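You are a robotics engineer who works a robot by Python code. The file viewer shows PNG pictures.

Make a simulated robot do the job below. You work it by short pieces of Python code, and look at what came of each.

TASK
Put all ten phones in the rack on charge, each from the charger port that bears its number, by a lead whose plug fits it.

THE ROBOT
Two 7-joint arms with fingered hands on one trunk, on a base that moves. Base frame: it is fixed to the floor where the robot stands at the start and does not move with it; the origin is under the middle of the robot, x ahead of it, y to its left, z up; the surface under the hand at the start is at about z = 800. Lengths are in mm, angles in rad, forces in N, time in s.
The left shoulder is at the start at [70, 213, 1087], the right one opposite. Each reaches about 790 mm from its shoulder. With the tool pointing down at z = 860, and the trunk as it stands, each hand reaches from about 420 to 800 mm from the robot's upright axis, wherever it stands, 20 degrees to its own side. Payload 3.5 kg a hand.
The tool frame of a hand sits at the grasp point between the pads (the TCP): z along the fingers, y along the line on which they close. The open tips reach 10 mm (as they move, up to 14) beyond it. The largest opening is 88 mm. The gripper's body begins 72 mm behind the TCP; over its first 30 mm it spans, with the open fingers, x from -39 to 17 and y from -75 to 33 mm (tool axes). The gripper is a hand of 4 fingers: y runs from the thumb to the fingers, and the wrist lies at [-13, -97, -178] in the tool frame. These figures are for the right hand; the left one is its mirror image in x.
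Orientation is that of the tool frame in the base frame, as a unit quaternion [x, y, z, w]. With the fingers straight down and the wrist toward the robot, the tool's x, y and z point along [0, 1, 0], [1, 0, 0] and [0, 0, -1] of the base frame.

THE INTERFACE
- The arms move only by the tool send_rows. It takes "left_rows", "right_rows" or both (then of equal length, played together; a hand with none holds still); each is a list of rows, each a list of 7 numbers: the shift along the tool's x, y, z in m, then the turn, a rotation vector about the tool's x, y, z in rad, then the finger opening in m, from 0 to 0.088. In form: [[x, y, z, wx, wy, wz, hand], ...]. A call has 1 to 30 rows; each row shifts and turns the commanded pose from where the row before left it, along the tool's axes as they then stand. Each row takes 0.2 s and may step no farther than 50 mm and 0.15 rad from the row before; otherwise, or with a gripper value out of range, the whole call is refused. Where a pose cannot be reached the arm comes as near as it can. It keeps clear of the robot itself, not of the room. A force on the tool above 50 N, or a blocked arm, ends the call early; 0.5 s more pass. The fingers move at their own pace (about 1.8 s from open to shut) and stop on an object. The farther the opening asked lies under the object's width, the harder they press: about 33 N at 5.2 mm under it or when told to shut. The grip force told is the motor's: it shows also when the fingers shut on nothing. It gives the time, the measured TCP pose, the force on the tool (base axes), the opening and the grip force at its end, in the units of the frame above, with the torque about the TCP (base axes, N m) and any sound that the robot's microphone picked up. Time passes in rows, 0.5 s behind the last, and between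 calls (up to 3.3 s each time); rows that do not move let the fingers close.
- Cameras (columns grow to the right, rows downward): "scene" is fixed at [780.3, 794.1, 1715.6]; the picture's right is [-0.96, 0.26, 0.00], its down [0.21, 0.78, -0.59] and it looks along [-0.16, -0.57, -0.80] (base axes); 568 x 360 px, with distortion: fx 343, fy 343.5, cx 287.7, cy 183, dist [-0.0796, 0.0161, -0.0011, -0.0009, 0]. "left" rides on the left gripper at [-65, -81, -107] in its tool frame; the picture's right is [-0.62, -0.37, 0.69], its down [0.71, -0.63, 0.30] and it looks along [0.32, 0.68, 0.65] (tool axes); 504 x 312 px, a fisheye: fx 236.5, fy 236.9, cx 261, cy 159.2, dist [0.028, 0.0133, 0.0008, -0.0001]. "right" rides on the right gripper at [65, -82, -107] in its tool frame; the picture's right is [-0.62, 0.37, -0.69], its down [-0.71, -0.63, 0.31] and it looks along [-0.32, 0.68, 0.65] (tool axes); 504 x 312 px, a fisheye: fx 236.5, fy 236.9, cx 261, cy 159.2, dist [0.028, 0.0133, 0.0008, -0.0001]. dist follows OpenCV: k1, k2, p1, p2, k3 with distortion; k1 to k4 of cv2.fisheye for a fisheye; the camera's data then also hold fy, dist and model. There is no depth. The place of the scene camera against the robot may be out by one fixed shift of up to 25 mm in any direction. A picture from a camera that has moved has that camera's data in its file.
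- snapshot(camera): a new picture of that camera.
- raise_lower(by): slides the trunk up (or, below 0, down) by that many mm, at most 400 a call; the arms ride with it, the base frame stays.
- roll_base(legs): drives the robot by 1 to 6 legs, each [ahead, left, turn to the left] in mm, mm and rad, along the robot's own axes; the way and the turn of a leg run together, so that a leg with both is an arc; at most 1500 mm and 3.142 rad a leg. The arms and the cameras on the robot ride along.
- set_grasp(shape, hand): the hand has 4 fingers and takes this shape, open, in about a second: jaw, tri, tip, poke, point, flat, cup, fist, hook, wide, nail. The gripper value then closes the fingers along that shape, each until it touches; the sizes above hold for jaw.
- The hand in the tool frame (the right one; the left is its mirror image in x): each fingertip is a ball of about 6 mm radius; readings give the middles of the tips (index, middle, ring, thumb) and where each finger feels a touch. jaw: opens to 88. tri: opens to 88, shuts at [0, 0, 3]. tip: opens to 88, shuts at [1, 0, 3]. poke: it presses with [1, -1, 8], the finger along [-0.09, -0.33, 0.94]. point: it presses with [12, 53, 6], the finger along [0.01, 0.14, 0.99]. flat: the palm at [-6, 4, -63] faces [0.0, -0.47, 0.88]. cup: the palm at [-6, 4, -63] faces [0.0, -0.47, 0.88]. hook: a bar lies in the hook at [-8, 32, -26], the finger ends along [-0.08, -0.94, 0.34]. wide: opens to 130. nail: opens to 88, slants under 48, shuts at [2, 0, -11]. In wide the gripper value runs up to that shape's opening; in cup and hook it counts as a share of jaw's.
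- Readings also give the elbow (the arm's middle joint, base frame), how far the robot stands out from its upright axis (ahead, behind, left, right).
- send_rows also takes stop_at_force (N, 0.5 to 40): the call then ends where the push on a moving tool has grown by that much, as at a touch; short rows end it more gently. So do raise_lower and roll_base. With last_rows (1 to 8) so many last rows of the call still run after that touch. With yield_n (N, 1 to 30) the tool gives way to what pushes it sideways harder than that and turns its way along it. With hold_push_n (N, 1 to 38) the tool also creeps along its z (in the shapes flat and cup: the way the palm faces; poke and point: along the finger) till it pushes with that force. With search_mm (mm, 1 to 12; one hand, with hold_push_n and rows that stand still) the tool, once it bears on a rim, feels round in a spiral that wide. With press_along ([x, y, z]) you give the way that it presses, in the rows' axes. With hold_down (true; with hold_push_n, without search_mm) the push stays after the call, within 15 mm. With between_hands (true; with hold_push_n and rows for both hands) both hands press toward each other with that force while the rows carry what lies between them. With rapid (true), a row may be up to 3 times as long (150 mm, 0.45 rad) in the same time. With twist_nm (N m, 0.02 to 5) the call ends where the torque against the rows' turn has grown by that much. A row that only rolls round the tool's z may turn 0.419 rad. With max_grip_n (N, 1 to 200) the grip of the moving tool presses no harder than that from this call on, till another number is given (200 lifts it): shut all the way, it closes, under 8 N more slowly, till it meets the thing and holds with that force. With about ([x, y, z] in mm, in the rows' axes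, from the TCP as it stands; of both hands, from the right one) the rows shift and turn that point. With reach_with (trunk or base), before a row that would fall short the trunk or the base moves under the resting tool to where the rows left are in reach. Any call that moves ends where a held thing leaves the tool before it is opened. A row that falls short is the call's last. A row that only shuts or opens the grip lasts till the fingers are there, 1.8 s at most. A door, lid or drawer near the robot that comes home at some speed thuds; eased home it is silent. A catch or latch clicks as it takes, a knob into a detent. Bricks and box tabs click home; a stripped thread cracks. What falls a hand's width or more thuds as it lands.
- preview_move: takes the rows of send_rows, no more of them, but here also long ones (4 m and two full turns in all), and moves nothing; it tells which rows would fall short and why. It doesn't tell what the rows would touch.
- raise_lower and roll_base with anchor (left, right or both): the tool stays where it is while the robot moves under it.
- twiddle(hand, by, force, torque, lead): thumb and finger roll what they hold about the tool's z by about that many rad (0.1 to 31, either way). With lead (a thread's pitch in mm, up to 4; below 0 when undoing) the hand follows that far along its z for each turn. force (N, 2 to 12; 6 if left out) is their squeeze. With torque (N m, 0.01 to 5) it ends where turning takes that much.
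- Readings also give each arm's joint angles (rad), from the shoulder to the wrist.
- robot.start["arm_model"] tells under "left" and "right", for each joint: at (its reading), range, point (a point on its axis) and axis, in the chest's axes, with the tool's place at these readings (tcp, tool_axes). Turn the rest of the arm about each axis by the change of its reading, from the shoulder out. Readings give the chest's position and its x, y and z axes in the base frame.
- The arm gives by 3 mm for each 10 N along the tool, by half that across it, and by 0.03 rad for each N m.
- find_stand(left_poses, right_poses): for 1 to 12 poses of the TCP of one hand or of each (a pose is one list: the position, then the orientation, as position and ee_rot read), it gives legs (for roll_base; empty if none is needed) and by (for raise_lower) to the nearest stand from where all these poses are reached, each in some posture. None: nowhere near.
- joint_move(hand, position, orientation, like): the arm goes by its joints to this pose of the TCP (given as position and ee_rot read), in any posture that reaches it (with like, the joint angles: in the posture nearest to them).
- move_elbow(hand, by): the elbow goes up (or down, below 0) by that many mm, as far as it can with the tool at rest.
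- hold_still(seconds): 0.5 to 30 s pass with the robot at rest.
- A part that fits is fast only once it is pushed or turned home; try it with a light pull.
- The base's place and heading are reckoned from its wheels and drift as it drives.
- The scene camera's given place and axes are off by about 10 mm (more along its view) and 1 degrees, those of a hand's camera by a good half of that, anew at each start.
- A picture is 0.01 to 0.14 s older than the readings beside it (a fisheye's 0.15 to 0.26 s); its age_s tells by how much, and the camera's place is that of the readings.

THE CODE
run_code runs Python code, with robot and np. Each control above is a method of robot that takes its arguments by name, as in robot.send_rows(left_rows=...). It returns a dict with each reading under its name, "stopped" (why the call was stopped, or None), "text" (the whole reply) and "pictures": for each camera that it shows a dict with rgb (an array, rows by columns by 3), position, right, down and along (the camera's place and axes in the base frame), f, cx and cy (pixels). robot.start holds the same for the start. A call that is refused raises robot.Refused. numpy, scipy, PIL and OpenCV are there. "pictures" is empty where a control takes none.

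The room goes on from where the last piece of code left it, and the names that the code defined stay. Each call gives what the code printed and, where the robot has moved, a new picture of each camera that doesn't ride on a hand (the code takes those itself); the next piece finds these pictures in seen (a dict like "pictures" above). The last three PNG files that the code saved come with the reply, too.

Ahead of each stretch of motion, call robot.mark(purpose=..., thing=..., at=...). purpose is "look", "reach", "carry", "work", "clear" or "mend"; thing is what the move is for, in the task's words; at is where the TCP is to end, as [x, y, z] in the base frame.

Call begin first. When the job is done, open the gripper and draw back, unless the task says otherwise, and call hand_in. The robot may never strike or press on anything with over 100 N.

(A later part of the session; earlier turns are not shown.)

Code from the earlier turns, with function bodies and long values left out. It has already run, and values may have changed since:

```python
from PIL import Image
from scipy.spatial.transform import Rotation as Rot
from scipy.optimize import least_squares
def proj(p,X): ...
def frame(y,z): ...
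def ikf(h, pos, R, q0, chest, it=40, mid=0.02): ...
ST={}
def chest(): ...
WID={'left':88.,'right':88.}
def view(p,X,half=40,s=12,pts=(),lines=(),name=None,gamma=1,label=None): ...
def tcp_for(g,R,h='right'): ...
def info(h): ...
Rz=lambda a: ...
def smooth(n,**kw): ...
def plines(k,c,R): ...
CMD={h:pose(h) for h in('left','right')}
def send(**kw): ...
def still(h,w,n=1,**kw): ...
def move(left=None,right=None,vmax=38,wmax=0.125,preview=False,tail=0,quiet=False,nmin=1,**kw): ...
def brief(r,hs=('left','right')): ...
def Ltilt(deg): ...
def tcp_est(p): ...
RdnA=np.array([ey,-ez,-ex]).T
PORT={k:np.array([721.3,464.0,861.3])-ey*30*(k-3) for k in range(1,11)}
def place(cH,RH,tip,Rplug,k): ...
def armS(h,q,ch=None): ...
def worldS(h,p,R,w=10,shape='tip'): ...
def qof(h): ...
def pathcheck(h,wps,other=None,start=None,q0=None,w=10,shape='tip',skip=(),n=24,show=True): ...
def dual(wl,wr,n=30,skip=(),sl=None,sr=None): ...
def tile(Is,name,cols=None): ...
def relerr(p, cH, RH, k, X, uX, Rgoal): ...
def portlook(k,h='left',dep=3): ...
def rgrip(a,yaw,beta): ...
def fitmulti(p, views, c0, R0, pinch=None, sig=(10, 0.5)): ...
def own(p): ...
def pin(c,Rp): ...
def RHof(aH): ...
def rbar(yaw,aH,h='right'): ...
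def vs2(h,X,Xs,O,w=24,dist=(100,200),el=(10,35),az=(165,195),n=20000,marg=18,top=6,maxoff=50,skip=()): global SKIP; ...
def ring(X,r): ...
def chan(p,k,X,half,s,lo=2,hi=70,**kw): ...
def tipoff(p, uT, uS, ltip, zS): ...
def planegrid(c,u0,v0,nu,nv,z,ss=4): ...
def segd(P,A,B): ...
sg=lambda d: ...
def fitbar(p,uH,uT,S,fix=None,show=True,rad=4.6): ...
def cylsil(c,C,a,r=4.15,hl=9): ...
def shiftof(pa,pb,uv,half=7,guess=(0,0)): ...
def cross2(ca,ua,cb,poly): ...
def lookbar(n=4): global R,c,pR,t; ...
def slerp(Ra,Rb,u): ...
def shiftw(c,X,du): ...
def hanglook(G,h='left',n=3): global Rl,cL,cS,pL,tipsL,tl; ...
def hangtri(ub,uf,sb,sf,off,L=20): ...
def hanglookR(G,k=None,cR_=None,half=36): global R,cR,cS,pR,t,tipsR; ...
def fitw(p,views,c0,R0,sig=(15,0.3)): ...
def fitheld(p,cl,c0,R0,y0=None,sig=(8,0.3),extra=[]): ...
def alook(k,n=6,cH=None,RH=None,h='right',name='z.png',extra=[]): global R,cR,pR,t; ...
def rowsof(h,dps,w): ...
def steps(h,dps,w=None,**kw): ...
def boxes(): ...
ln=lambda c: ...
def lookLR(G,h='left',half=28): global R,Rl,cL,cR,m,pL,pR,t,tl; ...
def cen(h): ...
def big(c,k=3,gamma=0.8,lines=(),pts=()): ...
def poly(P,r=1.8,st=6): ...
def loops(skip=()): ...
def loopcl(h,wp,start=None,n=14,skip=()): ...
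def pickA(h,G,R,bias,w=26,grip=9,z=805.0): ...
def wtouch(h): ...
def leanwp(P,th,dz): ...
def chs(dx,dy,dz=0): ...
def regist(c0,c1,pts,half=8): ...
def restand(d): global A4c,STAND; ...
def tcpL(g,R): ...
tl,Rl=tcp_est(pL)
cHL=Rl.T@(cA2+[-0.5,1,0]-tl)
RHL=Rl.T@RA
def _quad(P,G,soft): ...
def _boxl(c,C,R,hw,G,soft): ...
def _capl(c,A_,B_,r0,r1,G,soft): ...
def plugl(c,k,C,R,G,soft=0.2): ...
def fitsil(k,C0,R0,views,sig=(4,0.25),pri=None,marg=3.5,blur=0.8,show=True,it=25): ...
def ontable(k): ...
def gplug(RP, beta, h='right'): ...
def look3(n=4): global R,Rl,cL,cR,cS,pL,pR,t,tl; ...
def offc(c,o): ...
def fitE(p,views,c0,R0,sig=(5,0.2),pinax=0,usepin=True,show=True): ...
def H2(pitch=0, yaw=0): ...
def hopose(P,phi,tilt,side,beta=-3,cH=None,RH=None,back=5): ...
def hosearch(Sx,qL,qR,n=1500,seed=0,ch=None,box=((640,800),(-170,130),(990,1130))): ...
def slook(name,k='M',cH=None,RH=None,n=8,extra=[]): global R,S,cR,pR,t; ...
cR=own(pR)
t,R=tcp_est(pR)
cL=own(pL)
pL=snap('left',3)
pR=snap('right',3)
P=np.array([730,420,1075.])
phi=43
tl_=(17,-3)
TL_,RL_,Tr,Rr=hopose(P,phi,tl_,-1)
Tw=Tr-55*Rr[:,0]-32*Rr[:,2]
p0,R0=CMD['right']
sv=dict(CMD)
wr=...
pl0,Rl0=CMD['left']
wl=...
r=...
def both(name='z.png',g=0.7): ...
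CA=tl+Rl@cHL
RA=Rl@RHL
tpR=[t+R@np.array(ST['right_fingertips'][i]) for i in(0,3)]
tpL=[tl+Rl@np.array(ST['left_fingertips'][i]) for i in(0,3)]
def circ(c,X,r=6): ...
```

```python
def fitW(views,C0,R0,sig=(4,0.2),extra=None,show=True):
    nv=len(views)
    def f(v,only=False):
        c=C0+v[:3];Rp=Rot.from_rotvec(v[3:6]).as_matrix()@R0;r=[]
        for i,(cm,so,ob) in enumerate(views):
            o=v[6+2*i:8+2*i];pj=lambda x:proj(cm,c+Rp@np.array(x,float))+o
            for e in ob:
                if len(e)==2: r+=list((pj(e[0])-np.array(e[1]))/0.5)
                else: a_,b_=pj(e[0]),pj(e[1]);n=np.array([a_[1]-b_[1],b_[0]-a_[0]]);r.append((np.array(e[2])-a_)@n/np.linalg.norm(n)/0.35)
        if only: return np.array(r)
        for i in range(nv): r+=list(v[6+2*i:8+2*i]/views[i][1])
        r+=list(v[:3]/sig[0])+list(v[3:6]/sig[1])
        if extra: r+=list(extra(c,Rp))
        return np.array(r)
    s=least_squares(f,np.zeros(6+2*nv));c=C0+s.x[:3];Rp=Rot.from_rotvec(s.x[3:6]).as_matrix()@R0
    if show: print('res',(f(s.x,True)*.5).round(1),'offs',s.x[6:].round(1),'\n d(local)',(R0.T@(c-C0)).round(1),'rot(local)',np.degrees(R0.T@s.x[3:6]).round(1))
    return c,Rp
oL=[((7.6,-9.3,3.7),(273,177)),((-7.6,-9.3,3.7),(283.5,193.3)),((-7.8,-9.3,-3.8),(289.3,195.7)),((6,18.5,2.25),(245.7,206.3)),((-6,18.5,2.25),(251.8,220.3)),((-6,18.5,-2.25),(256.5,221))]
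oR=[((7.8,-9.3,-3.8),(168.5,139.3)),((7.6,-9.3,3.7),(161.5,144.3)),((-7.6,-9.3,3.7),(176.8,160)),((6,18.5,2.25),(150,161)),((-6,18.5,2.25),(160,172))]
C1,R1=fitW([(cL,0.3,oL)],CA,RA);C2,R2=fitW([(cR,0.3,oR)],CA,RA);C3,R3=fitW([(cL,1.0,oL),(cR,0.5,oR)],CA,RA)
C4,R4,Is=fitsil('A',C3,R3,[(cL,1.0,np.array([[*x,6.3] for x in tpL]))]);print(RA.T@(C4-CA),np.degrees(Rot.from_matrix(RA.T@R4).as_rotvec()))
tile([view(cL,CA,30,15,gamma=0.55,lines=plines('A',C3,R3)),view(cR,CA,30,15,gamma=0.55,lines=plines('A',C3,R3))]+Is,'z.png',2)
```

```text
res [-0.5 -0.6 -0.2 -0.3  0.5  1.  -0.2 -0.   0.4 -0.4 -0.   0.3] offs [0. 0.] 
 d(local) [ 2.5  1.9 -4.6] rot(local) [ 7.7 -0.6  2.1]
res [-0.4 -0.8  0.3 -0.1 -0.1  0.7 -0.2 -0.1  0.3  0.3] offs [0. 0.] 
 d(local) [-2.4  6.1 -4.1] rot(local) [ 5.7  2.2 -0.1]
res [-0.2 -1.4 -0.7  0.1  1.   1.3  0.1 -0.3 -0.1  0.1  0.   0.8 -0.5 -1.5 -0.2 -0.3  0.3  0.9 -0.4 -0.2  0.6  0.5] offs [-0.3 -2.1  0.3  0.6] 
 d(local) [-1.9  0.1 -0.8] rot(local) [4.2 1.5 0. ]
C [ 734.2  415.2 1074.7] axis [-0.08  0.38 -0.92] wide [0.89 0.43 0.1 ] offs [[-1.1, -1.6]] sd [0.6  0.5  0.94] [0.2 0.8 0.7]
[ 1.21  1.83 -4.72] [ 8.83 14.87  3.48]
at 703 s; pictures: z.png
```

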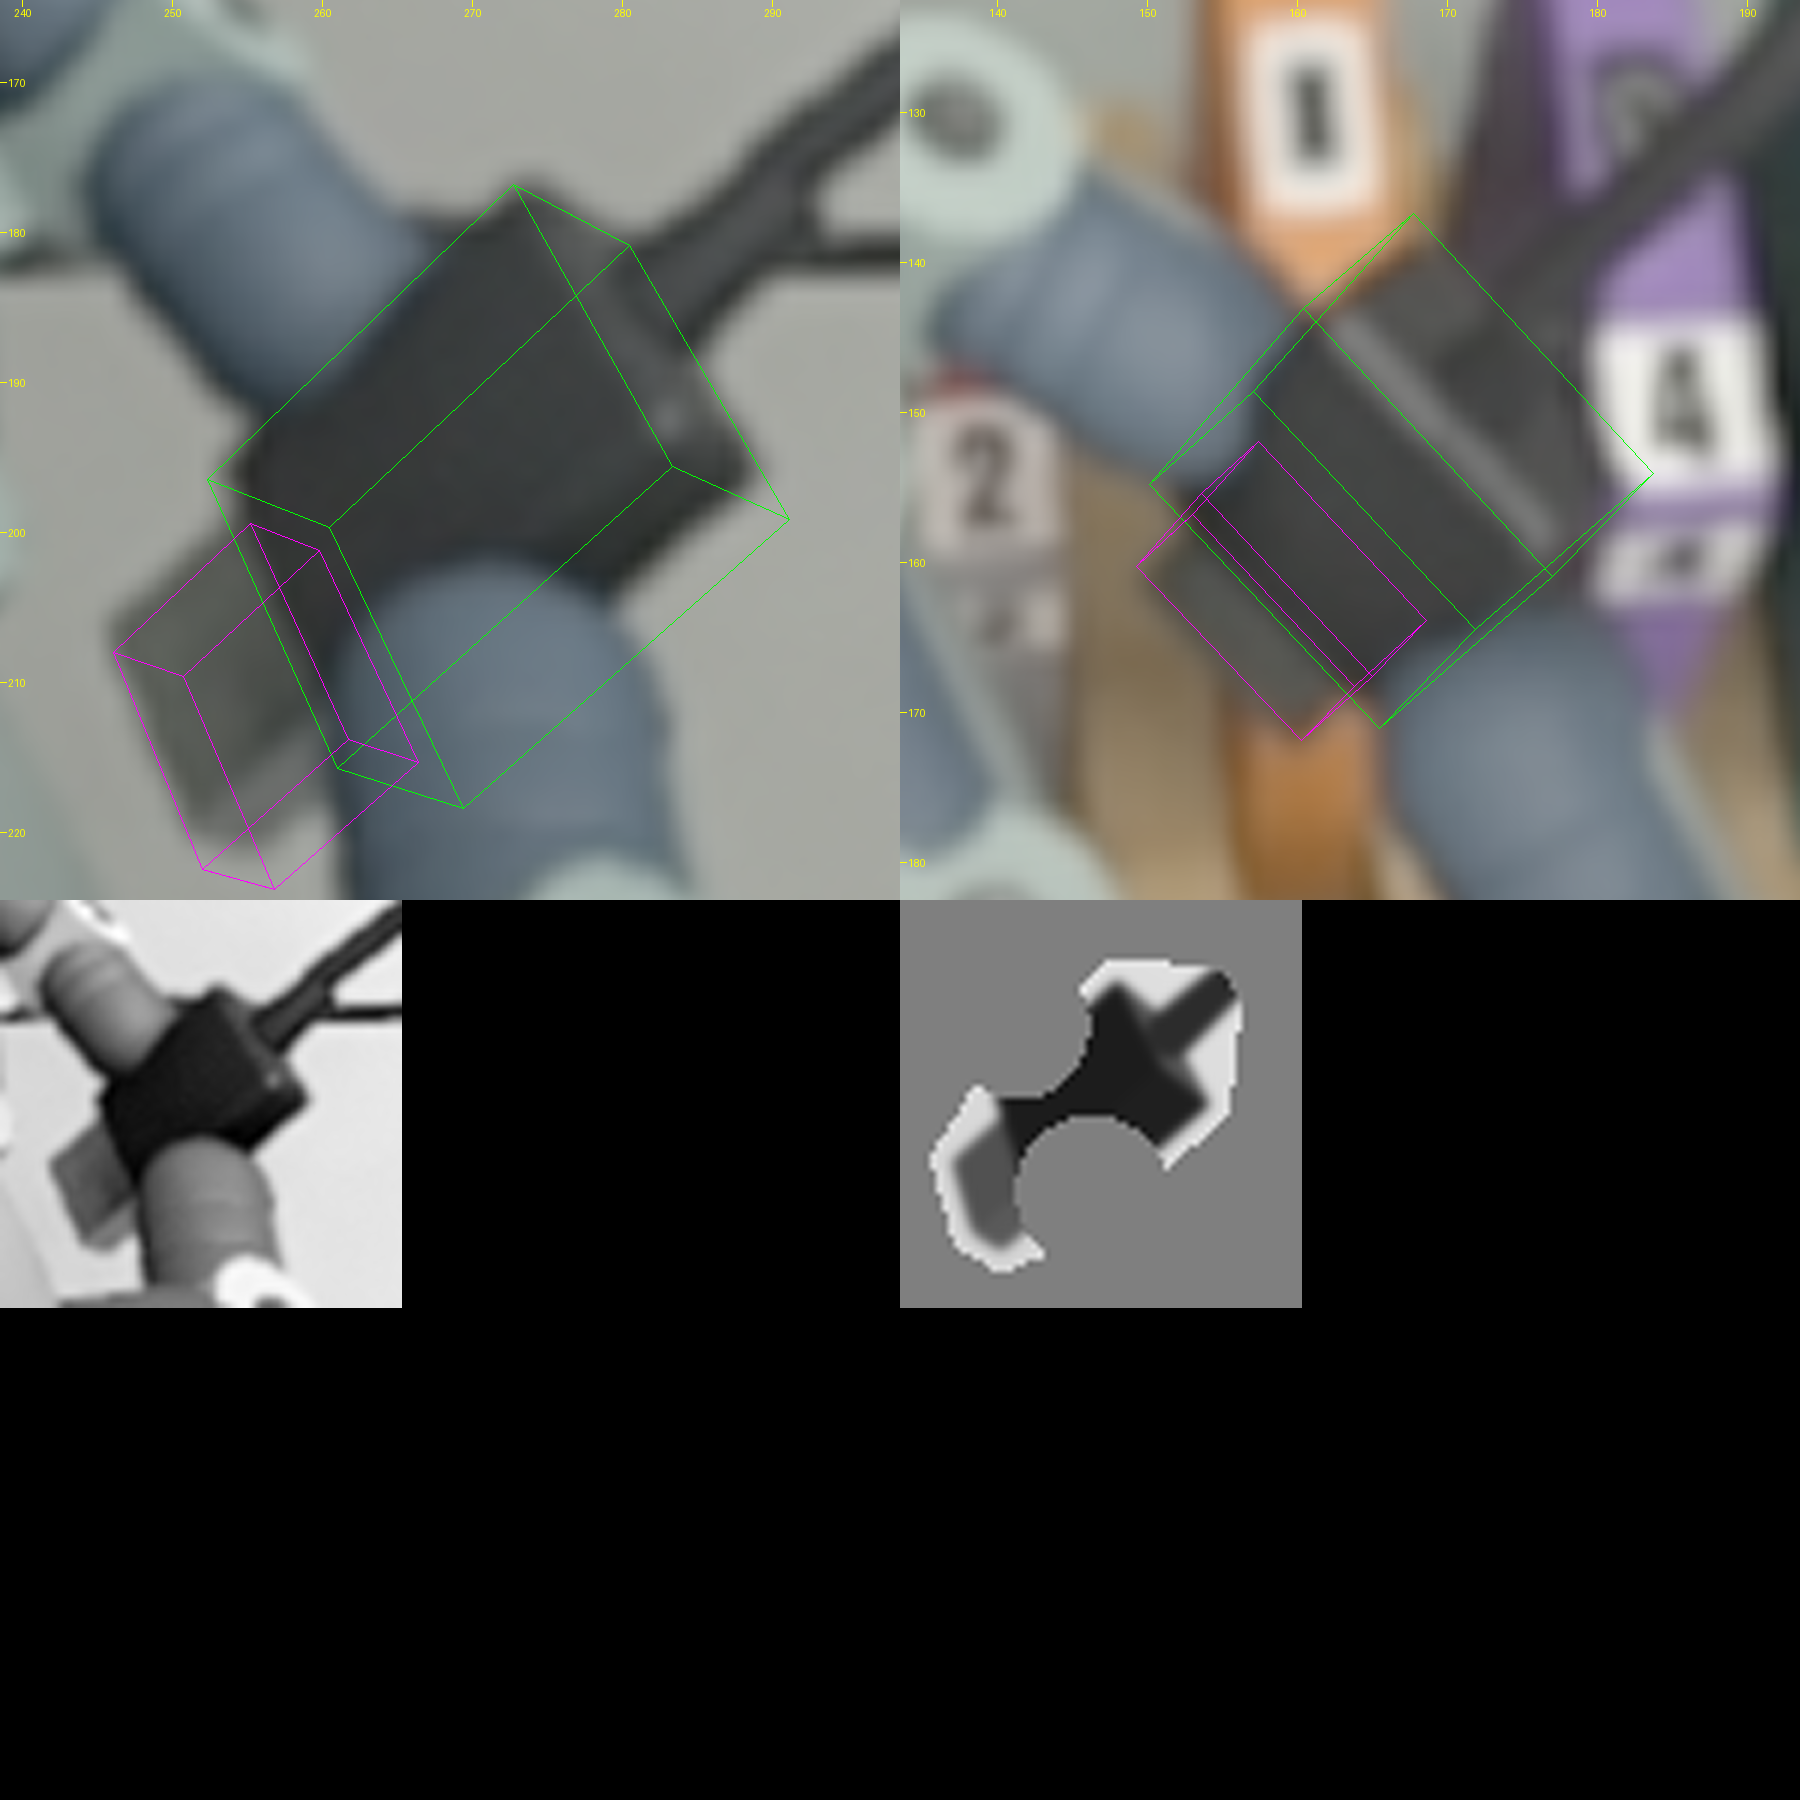

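```python
def hotarget(C,RP,side=-1,beta=-3,back=5):
    y=side*RP[:,2];a_=RP[:,1];x=np.cross(y,a_);b=np.radians(beta);Rr=frame(y,np.cos(b)*a_-np.sin(b)*x);return tcp_for(C-a_*back,Rr),Rr
Tr,Rr=hotarget(C3,R3)
off=CMD['right'][0]-t;print('cmd-est',off)
wr=[(Tr+off-20*Rr[:,0]-24*Rr[:,2],Rr,22),(Tr+off-13*Rr[:,2],Rr,21)]
SL=np.vstack([worldS('left',tl,Rl,16,'nail'),armS('left',qof('left'))])
pathcheck('right',wr,other=SL)
robot.mark(purpose='reach',thing='large plug of the lead for phone 1, in the left hand',at=Tr.round().tolist())
r=move(right=wr,nmin=6,tail=1);info('left')
look3(4)
def holook(C,RP,name='z.png'):
    global tpR,tpL
    tpR=[t+R@np.array(ST['right_fingertips'][i]) for i in(0,3)];tpL=[tl+Rl@np.array(ST['left_fingertips'][i]) for i in(0,3)]
    print('R pinch in plug',(RP.T@((tpR[0]+tpR[1])/2-C)).round(1))
    X=C-RP[:,1]*6
    tile([view(cL,X,36,13,gamma=0.55,lines=plines('A',C,RP)+[circ(cL,x) for x in tpR]),view(cR,X,36,13,gamma=0.55,lines=plines('A',C,RP)+[circ(cR,x) for x in tpL+tpR]),view(cL,X,36,13,gamma=0.55),view(cR,X,36,13,gamma=0.55)],name,2)
holook(C3,R3)
```

```text
cmd-est [-0.2  -0.35  2.97]
right rows 1 hand (np.float64(129.9), 'teal', np.float64(1.0)) arm (np.float64(250.5), 'teal') other 16 ikerr 0.0 margin 0.42 [ 2.36  0.08  0.74  1.27  1.03 -0.51  0.55]
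t 704.8 stopped=None
 right p=[726.3, 407.7, 1095.7] F=[-0.7, 0.1, -0.2] w=20.7 g=0.1 q=[ 2.38  0.1   0.75  1.33  1.02 -0.48  0.57]
  err right [-1.5  0.3 -2.5] [ 0.2 -0.3 -0.1]
  tips [[-2.5, 10.2, -9.9], [-2.7, -13.5, -12.1]] mid [ 726.8  417.9 1075.6] touch [[-1.8, 7.3, -9.4], None, None, [-0.8, -8.8, -10.7]]
R pinch in plug [ -2.7 -17.1   1.8]
at 705 s; pictures: scene, z.png
```

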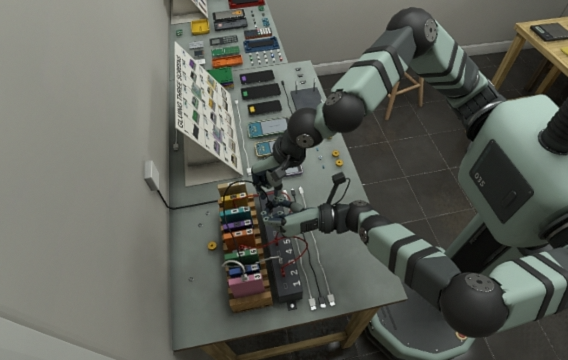

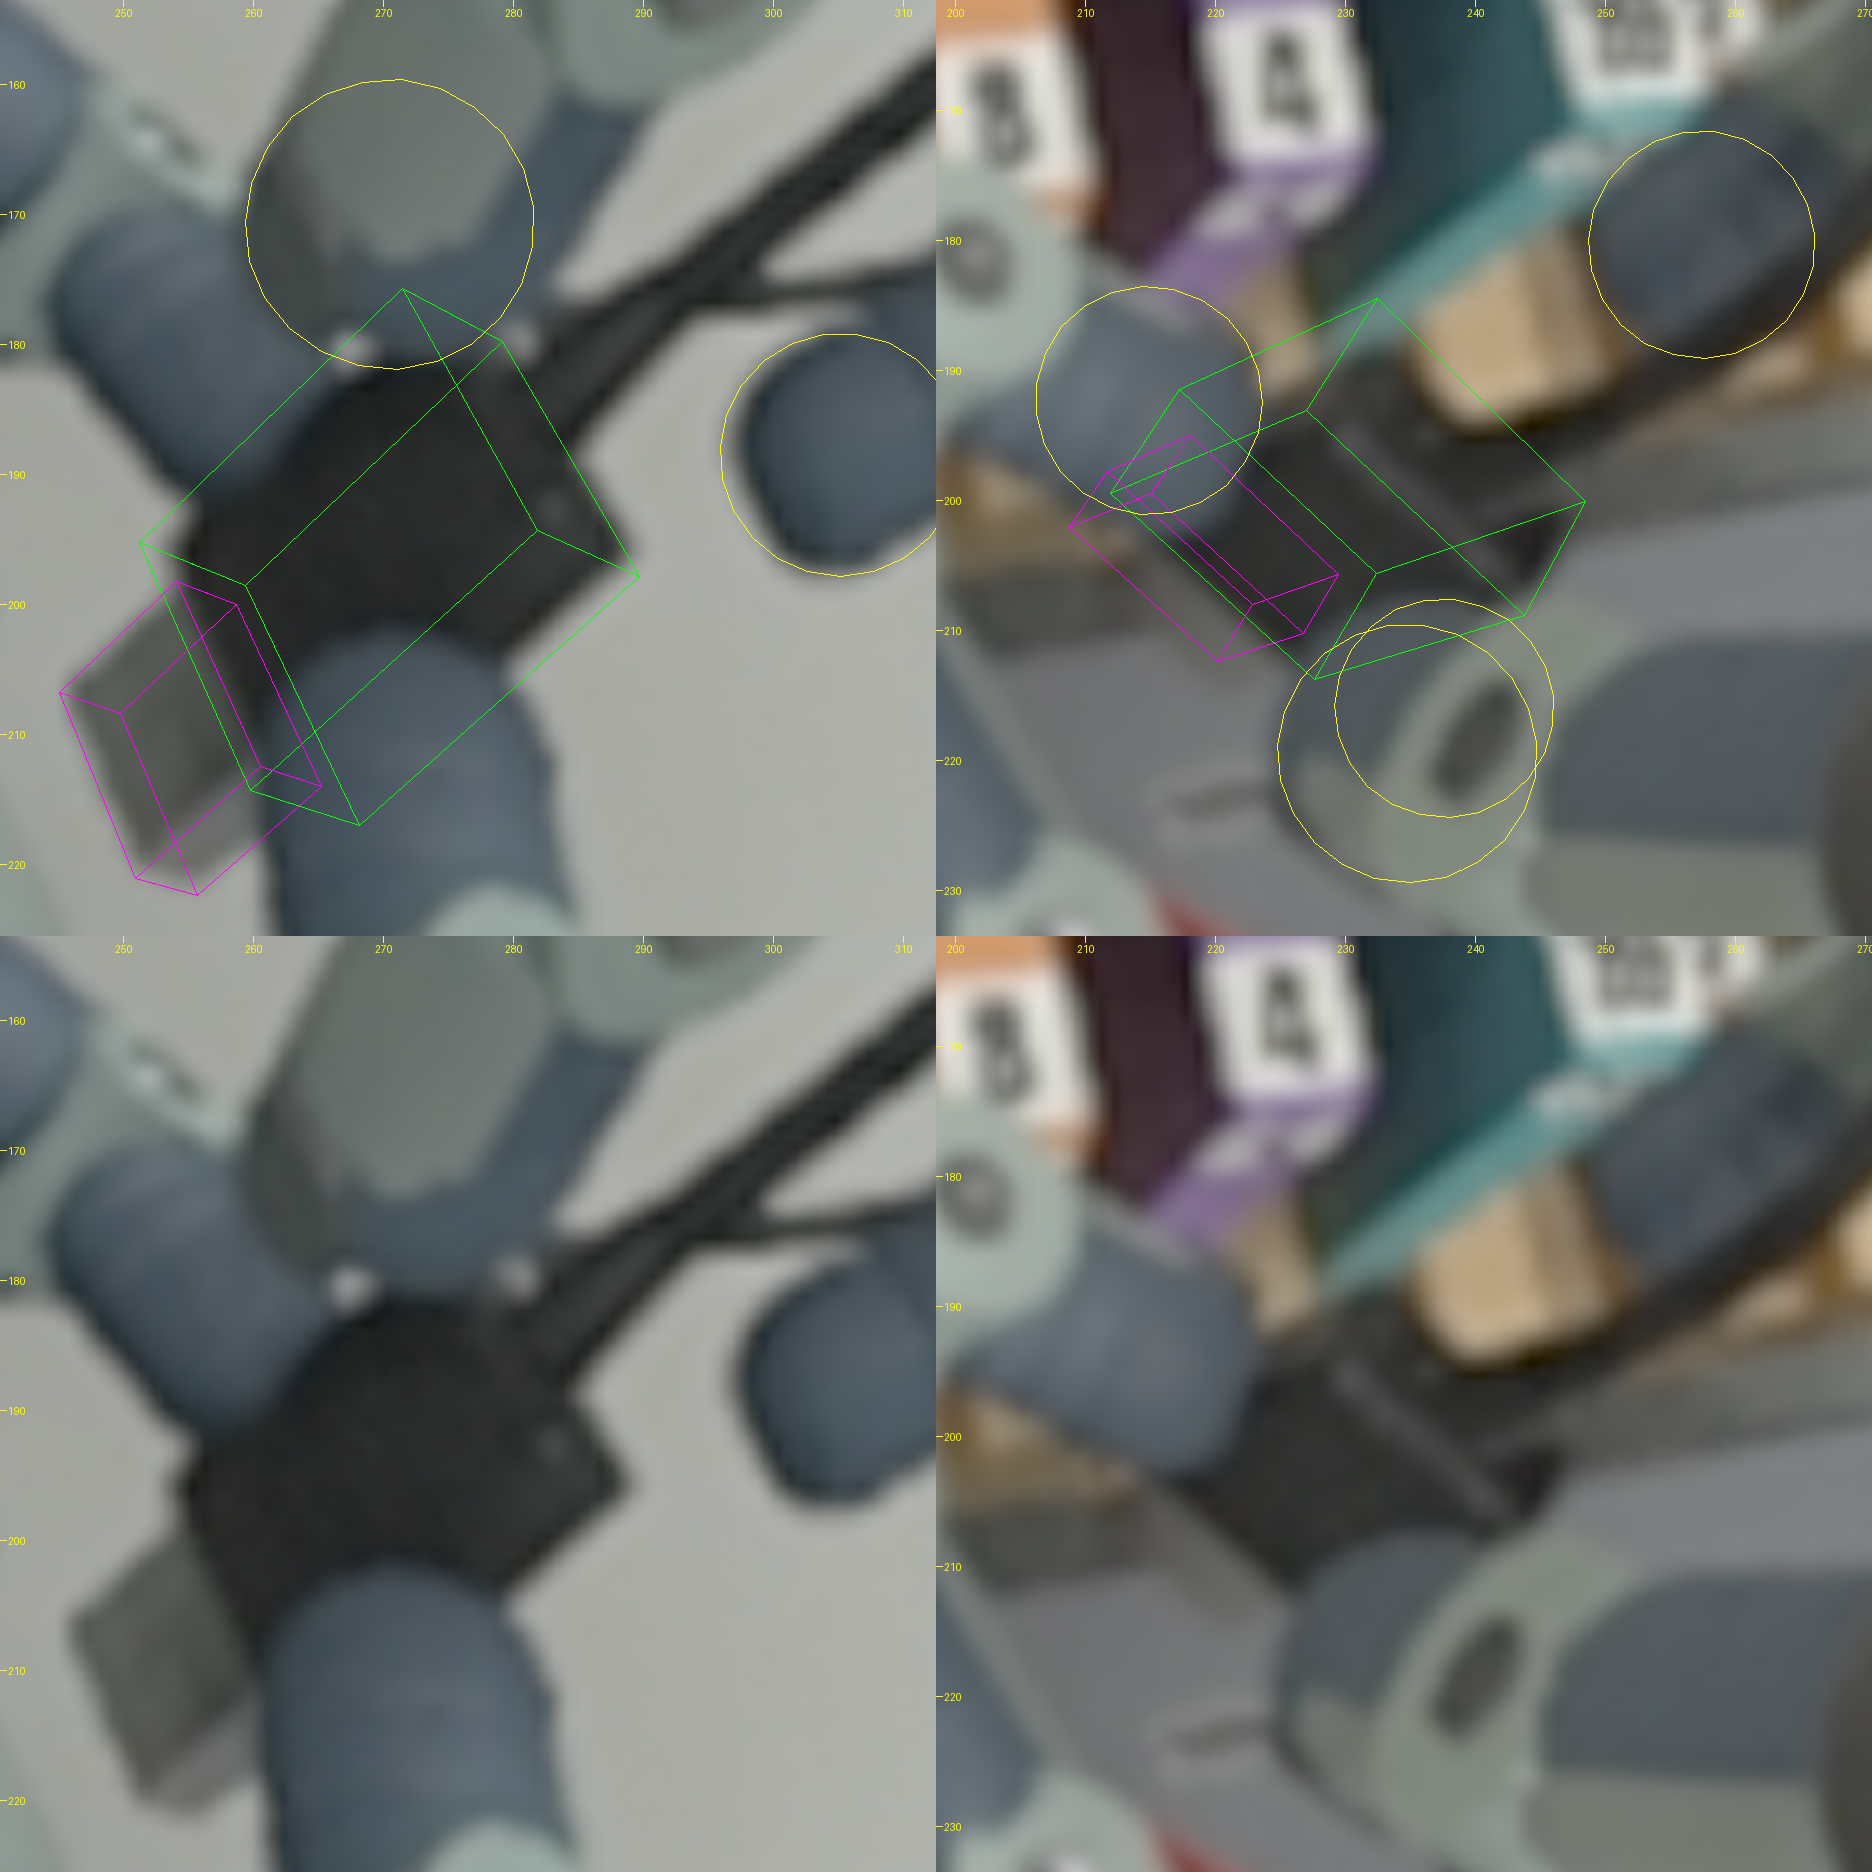

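```python
oL=[((-7.2,-9.1,3.2),(283.5,192.8)),((-7.4,-9.3,-3.4),(289.3,195.7)),((6,18.5,2.25),(245.5,206.3)),((-6,18.5,2.25),(251.6,220.3)),((-6,18.5,-2.25),(256.5,221.2)),((7.4,9.3,3.4),(253.3,195.5))]
oR=[((7.2,-9.1,3.2),(228.7,194)),((-7.2,-9.1,3.2),(243.3,206.3)),((-7.4,-9.3,-3.4),(247.3,200.3)),((7.4,-9.3,-3.4),(234,189.5)),((-6,18.5,2.25),(221.5,213.5))]
oL=[(a,(b[0]-0.5,b[1])) for a,b in oL]
C5,R5=fitW([(cL,0.5,oL),(cR,0.3,oR)],C3,R3)
print('R pinch in plug',(R5.T@((tpR[0]+tpR[1])/2-C5)).round(1), 'L pinch in plug',[(R5.T@(x-C5)).round(1) for x in tpL])
Tr,Rr=hotarget(C5,R5);print(R.T@(Tr-t),np.degrees(Rot.from_matrix(R.T@Rr).as_rotvec()))
```

```text
res [-0.4  0.3  0.4  0.1 -0.1 -0.3  0.4  0.2  0.1  0.5 -0.5 -0.4 -0.1  0.4  0.8  1.7  0.8  0.3 -1.3 -2.7 -0.5  0. ] offs [-0.  -0.3  0.   0.1] 
 d(local) [-0.4 -0.8  0.8] rot(local) [ 0.5 -2.2  0.6]
R pinch in plug [ -2.4 -16.2   1.3] L pinch in plug [array([11.8,  3.2,  1.2]), array([-11.9,   3.4,   3.7])]
[ 1.27 -0.15 11.99] [ 0.71 -0.93 -2.11]
at 705 s; pictures: none, as the robot has not moved
```

```python
def relto(h,p,T,Rt,w=None,**kw):
    t_,R_=tcp_est(p);c0,R0=CMD[h];return move(**{h:(c0+(T-t_),Rt@R_.T@R0,WID[h] if w is None else w)},**kw)
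r=relto('right',pR,Tr+0.4*Rr[:,0]-0.3*Rr[:,2],Rr,18,nmin=4)
if not r['stopped']:
    r=still('right',0,1,max_grip_n=10);brief(r,['right','left']);info('right')
look3(4);holook(C5,R5)
```

```text
t 705.8 stopped=None
 right p=[730.0, 413.3, 1086.7] F=[-0.1, -0.2, -0.7] w=16.8 g=0.0 q=[ 2.36  0.1   0.75  1.33  0.99 -0.46  0.55]
  err right [ 0.4  0.4 -1.2] [ 0.2 -0.6 -0.1]
t 706.9 stopped=None
 right p=[730.0, 413.3, 1086.9] F=[-0.11, -0.31, 0.35] w=0.1 g=10.1 q=[ 2.36  0.1   0.75  1.33  0.99 -0.46  0.55]
   touch [[1.1, 5.0, 4.1], None, None, [0.9, -2.8, 3.0]]
 left p=[735.3, 411.7, 1071.3] F=[-0.22, 0.02, -0.22] w=11.0 g=6.8 q=[1.78 0.13 1.06 1.68 0.07 1.27 0.29]
   touch [[-2.2, 6.3, -9.3], None, None, [-1.1, -9.3, -11.4]]
  tips [[1.2, 8.3, 3.7], [-0.8, -6.6, 2.6]] mid [ 730.8  414.  1083.8] touch [[1.1, 5.0, 4.1], None, None, [0.9, -2.8, 3.0]]
R pinch in plug [ 2.  -7.4 -1.7]
at 707 s; pictures: scene, z.png
```

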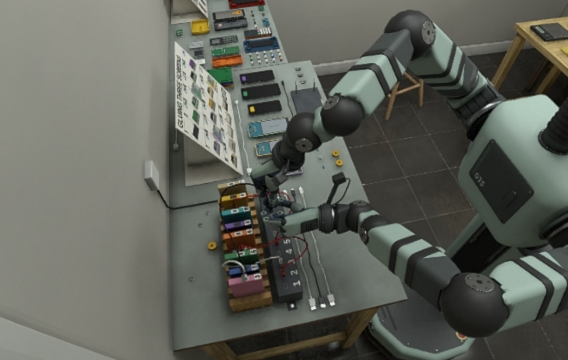

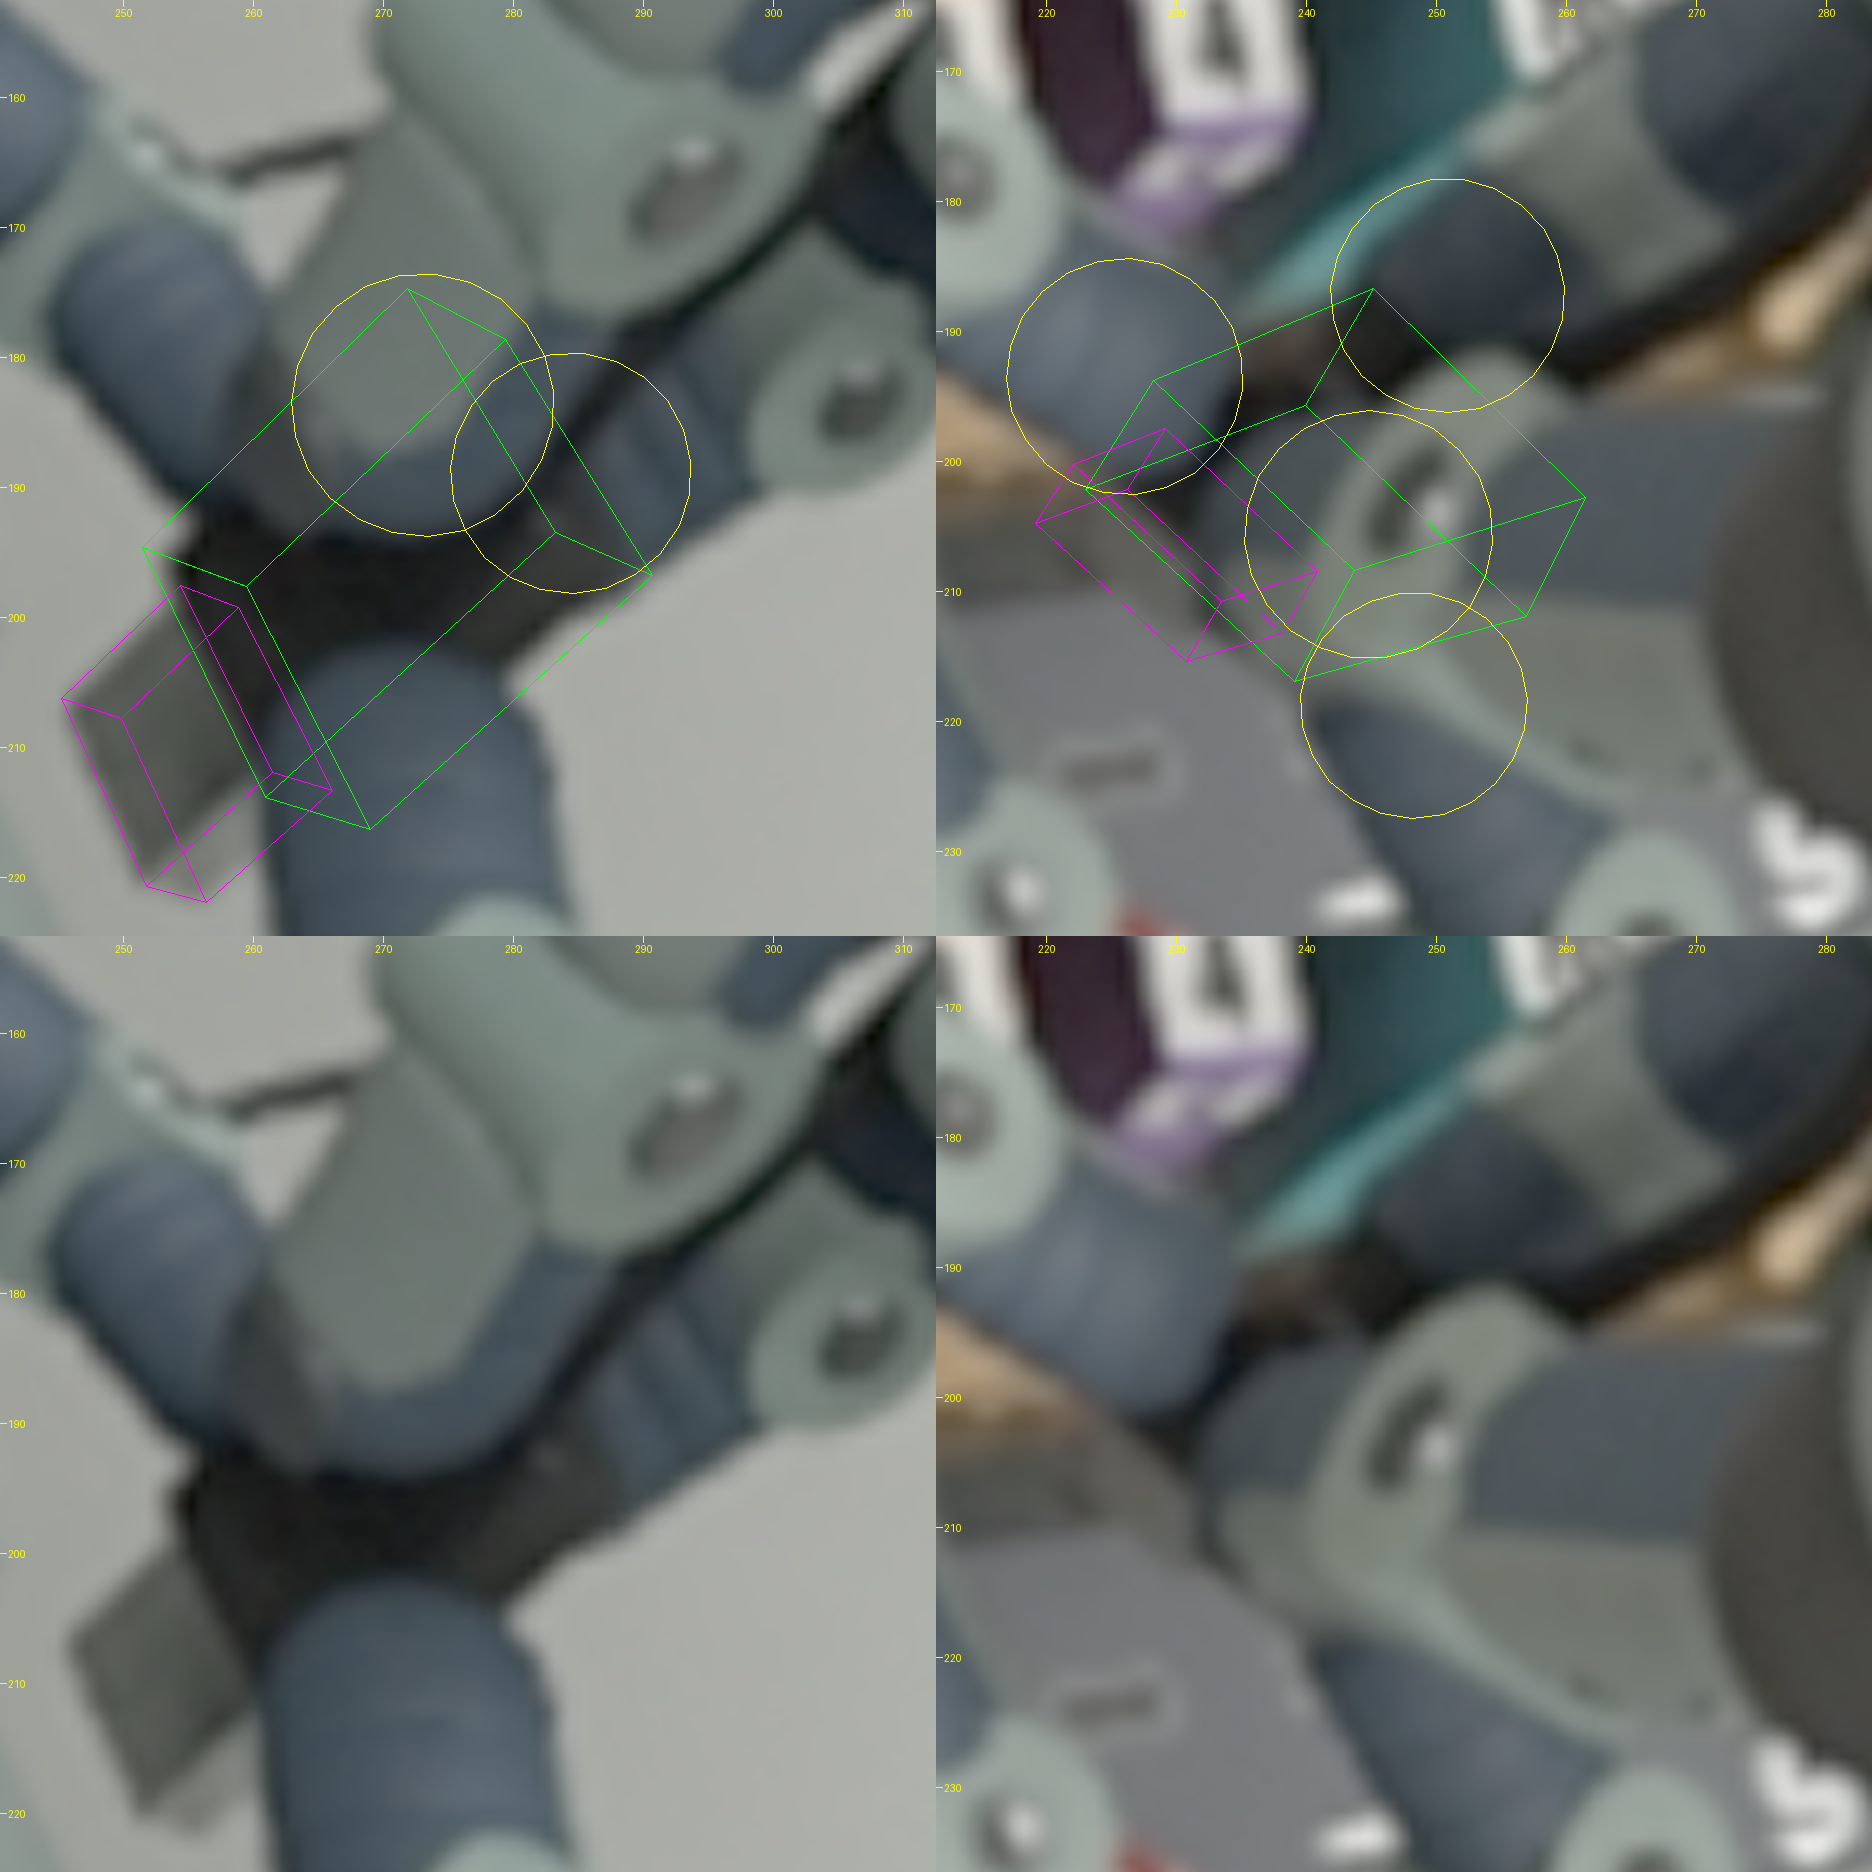

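```python
both()
cHA=np.array([0.2-1.2,0.9,3.2+5.7]);RHA=R.T@R5
if RHA[0,0]<0: print('flip')
print(RHA)
RHA=RHA@np.diag([np.sign(RHA[0,0]),1,np.sign(RHA[0,0])])
Th,Rh=place(cHA,RHA,PORT[1]+[0,0,8],RdnA,'A');print(Th,Rh)
pl0,Rl0=CMD['left'];pr0,Rr0=CMD['right']
RLw=Ltilt(25);TLw=tcpL([615,655,885],RLw)
wl=[(pl0+12*Rl0[:,0]-22*Rl0[:,2],Rl0,30),(pl0+14*Rl0[:,0]-70*Rl0[:,2],Rl0,30),(np.array([640,580,1010.]),Rz(np.radians(20))@Ltilt(62),28),(TLw,RLw,25)]
pathcheck('left',wl,other=np.vstack([worldS('right',t,R,3),armS('right',qof('right'))]),shape='nail');print(loopcl('left',wl))
wr=[(np.array([728,480,1065.]),Rz(np.radians(-25))@Rh,0),(np.array([722,530,990.]),Rz(np.radians(-5))@Rh,0),(Th+[0,2,30],Rh,0),(Th,Rh,0)]
ql=ikf('left',TLw,RLw,qof('left'),chest())[0]
pathcheck('right',wr,other=np.vstack([worldS('left',TLw,RLw,25,'nail'),armS('left',ql)]));print(loopcl('right',wr))
```

```text
[[ 1.   -0.06  0.  ]
 [ 0.   -0.   -1.  ]
 [ 0.06  1.   -0.  ]]
[724.16 524.13 896.74] [[ 0.04  1.    0.  ]
 [ 1.   -0.04  0.06]
 [ 0.06  0.   -1.  ]]
left rows 11 hand (np.float64(66.0), 'table', np.float64(1.0)) arm (np.float64(161.3), 'green') other 1 ikerr 0.1 margin 0.32 [ 2.19  0.18 -0.05  2.03 -0.47  0.41 -0.15]
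[55, 51, 66, 58, 59, 74, 92, 107, 113, 119, 128, 140, 155, 168]
right rows 9 hand (np.float64(17.3), 'A2', np.float64(1.0)) arm (np.float64(97.0), 'green') other 84 ikerr 0.0 margin 0.19 [ 2.02 -0.2   0.59  1.34  0.59  0.01  0.14]
[95, 86, 79, 72, 68, 65, 59, 50, 50, 47, 41, 35, 22, 15]
at 707 s; pictures: z.png
```

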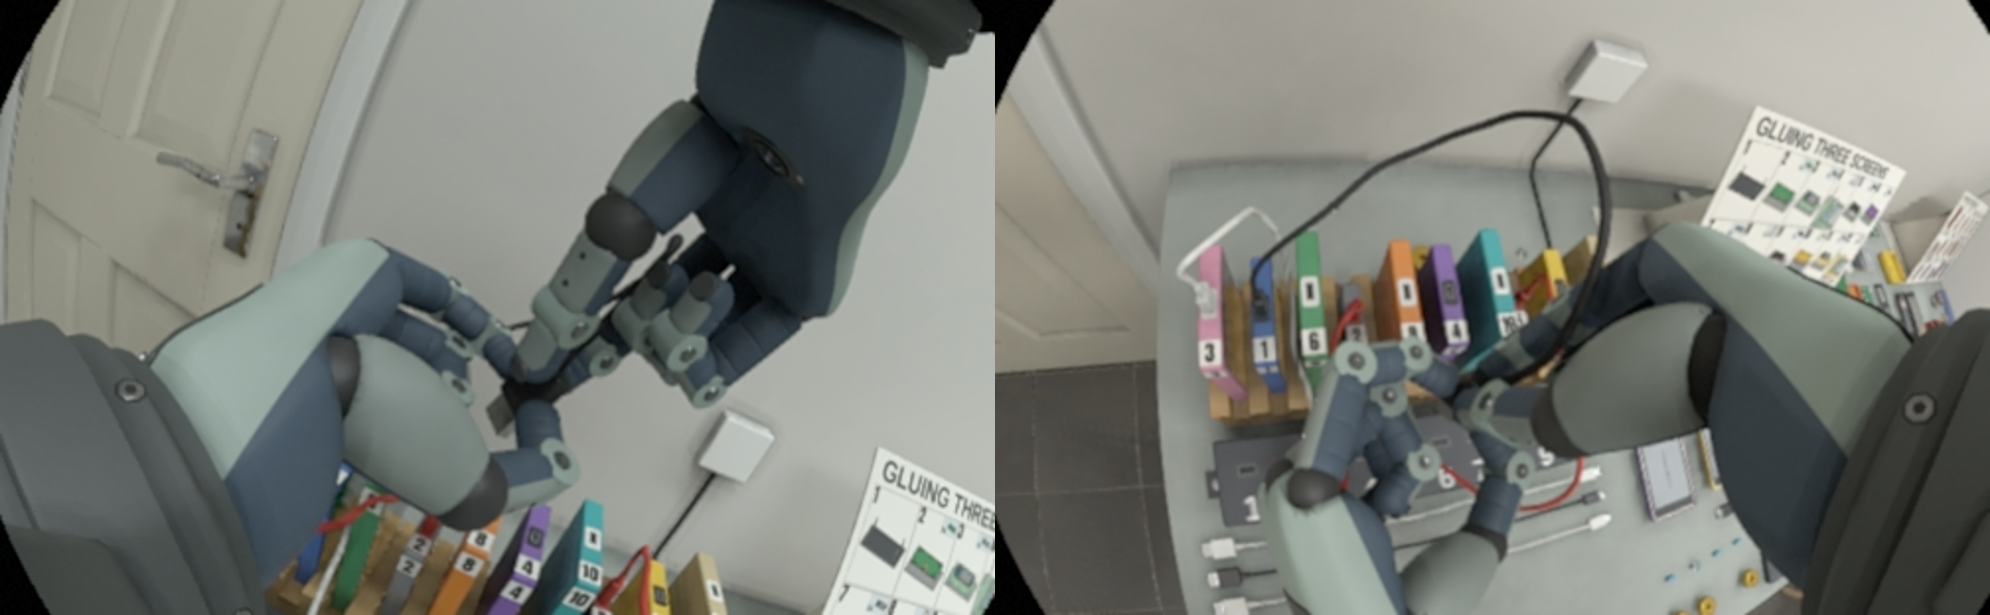

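```python
robot.mark(purpose='clear',thing='large plug of the lead for phone 1',at=wl[1][0].round().tolist())
r=still('left',24,1)
r=move(left=[(pl0+9*Rl0[:,0]-6*Rl0[:,2],Rl0,27),(pl0+15*Rl0[:,0]-35*Rl0[:,2],Rl0,28),(pl0+16*Rl0[:,0]-75*Rl0[:,2],Rl0,28)],nmin=5);brief(r,['right']);info('right')
wl2=[(np.array([640,580,1010.]),Rz(np.radians(20))@Ltilt(58),27),(TLw,RLw,25)]
wr=[(np.array([730,440,1082.]),Rz(np.radians(-38))@Rh,0),(np.array([728,490,1058.]),Rz(np.radians(-20))@Rh,0),(np.array([722,530,990.]),Rz(np.radians(-4))@Rh,0),(Th+[0,2,38],Rh,0),(Th+[0,0,8],Rh,0)]
T=dual(wl2,wr)
look3(4)
tile([view(cL,t,40,11,gamma=0.55,lines=plines('A',t+R@cHA,R@RHA)),view(cR,(236,200),30,15,gamma=0.55,lines=plines('A',t+R@cHA,R@RHA))],'z.png',2)
```

```text
t 710.7 stopped=None
 left p=[687.8, 469.9, 1070.6] F=[-0.1, 0.6, -0.3] w=27.0 g=0.1 q=[ 1.93  0.25  0.88  2.   -0.02  1.41  0.35]
  err left [-0.9 -2.2  0.7] [ 0.  -0.  -0.3]
t 710.7 stopped=None
 right p=[729.9, 413.8, 1086.6] F=[-0.2, 0.0, -0.3] w=0.1 g=10.1 q=[ 2.36  0.1   0.75  1.32  0.99 -0.46  0.55]
   touch [[0.6, 4.0, 4.1], None, None, [-0.5, -3.9, 3.3]]
  tips [[0.9, 6.7, 3.6], [0.3, -7.4, 2.7]] mid [ 730.2  415.6 1083.9] touch [[0.6, 4.0, 4.1], None, None, [-0.5, -3.9, 3.3]]
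mutual 55 at 0; dist [ 74.  95. 117. 138. 148. 154. 153. 149. 149. 159. 171.]
  left clear 66.0 ('table', 1.0) ikerr 0.0 margin 0.31 [ 2.18  0.37  0.12  2.04 -0.27  0.39 -0.25]
  right clear 20.0 ('A2', 1.0) ikerr 0.0 margin 0.18 [ 2.04 -0.2   0.59  1.35  0.59 -0.    0.14]
at 711 s; pictures: scene, z.png
```

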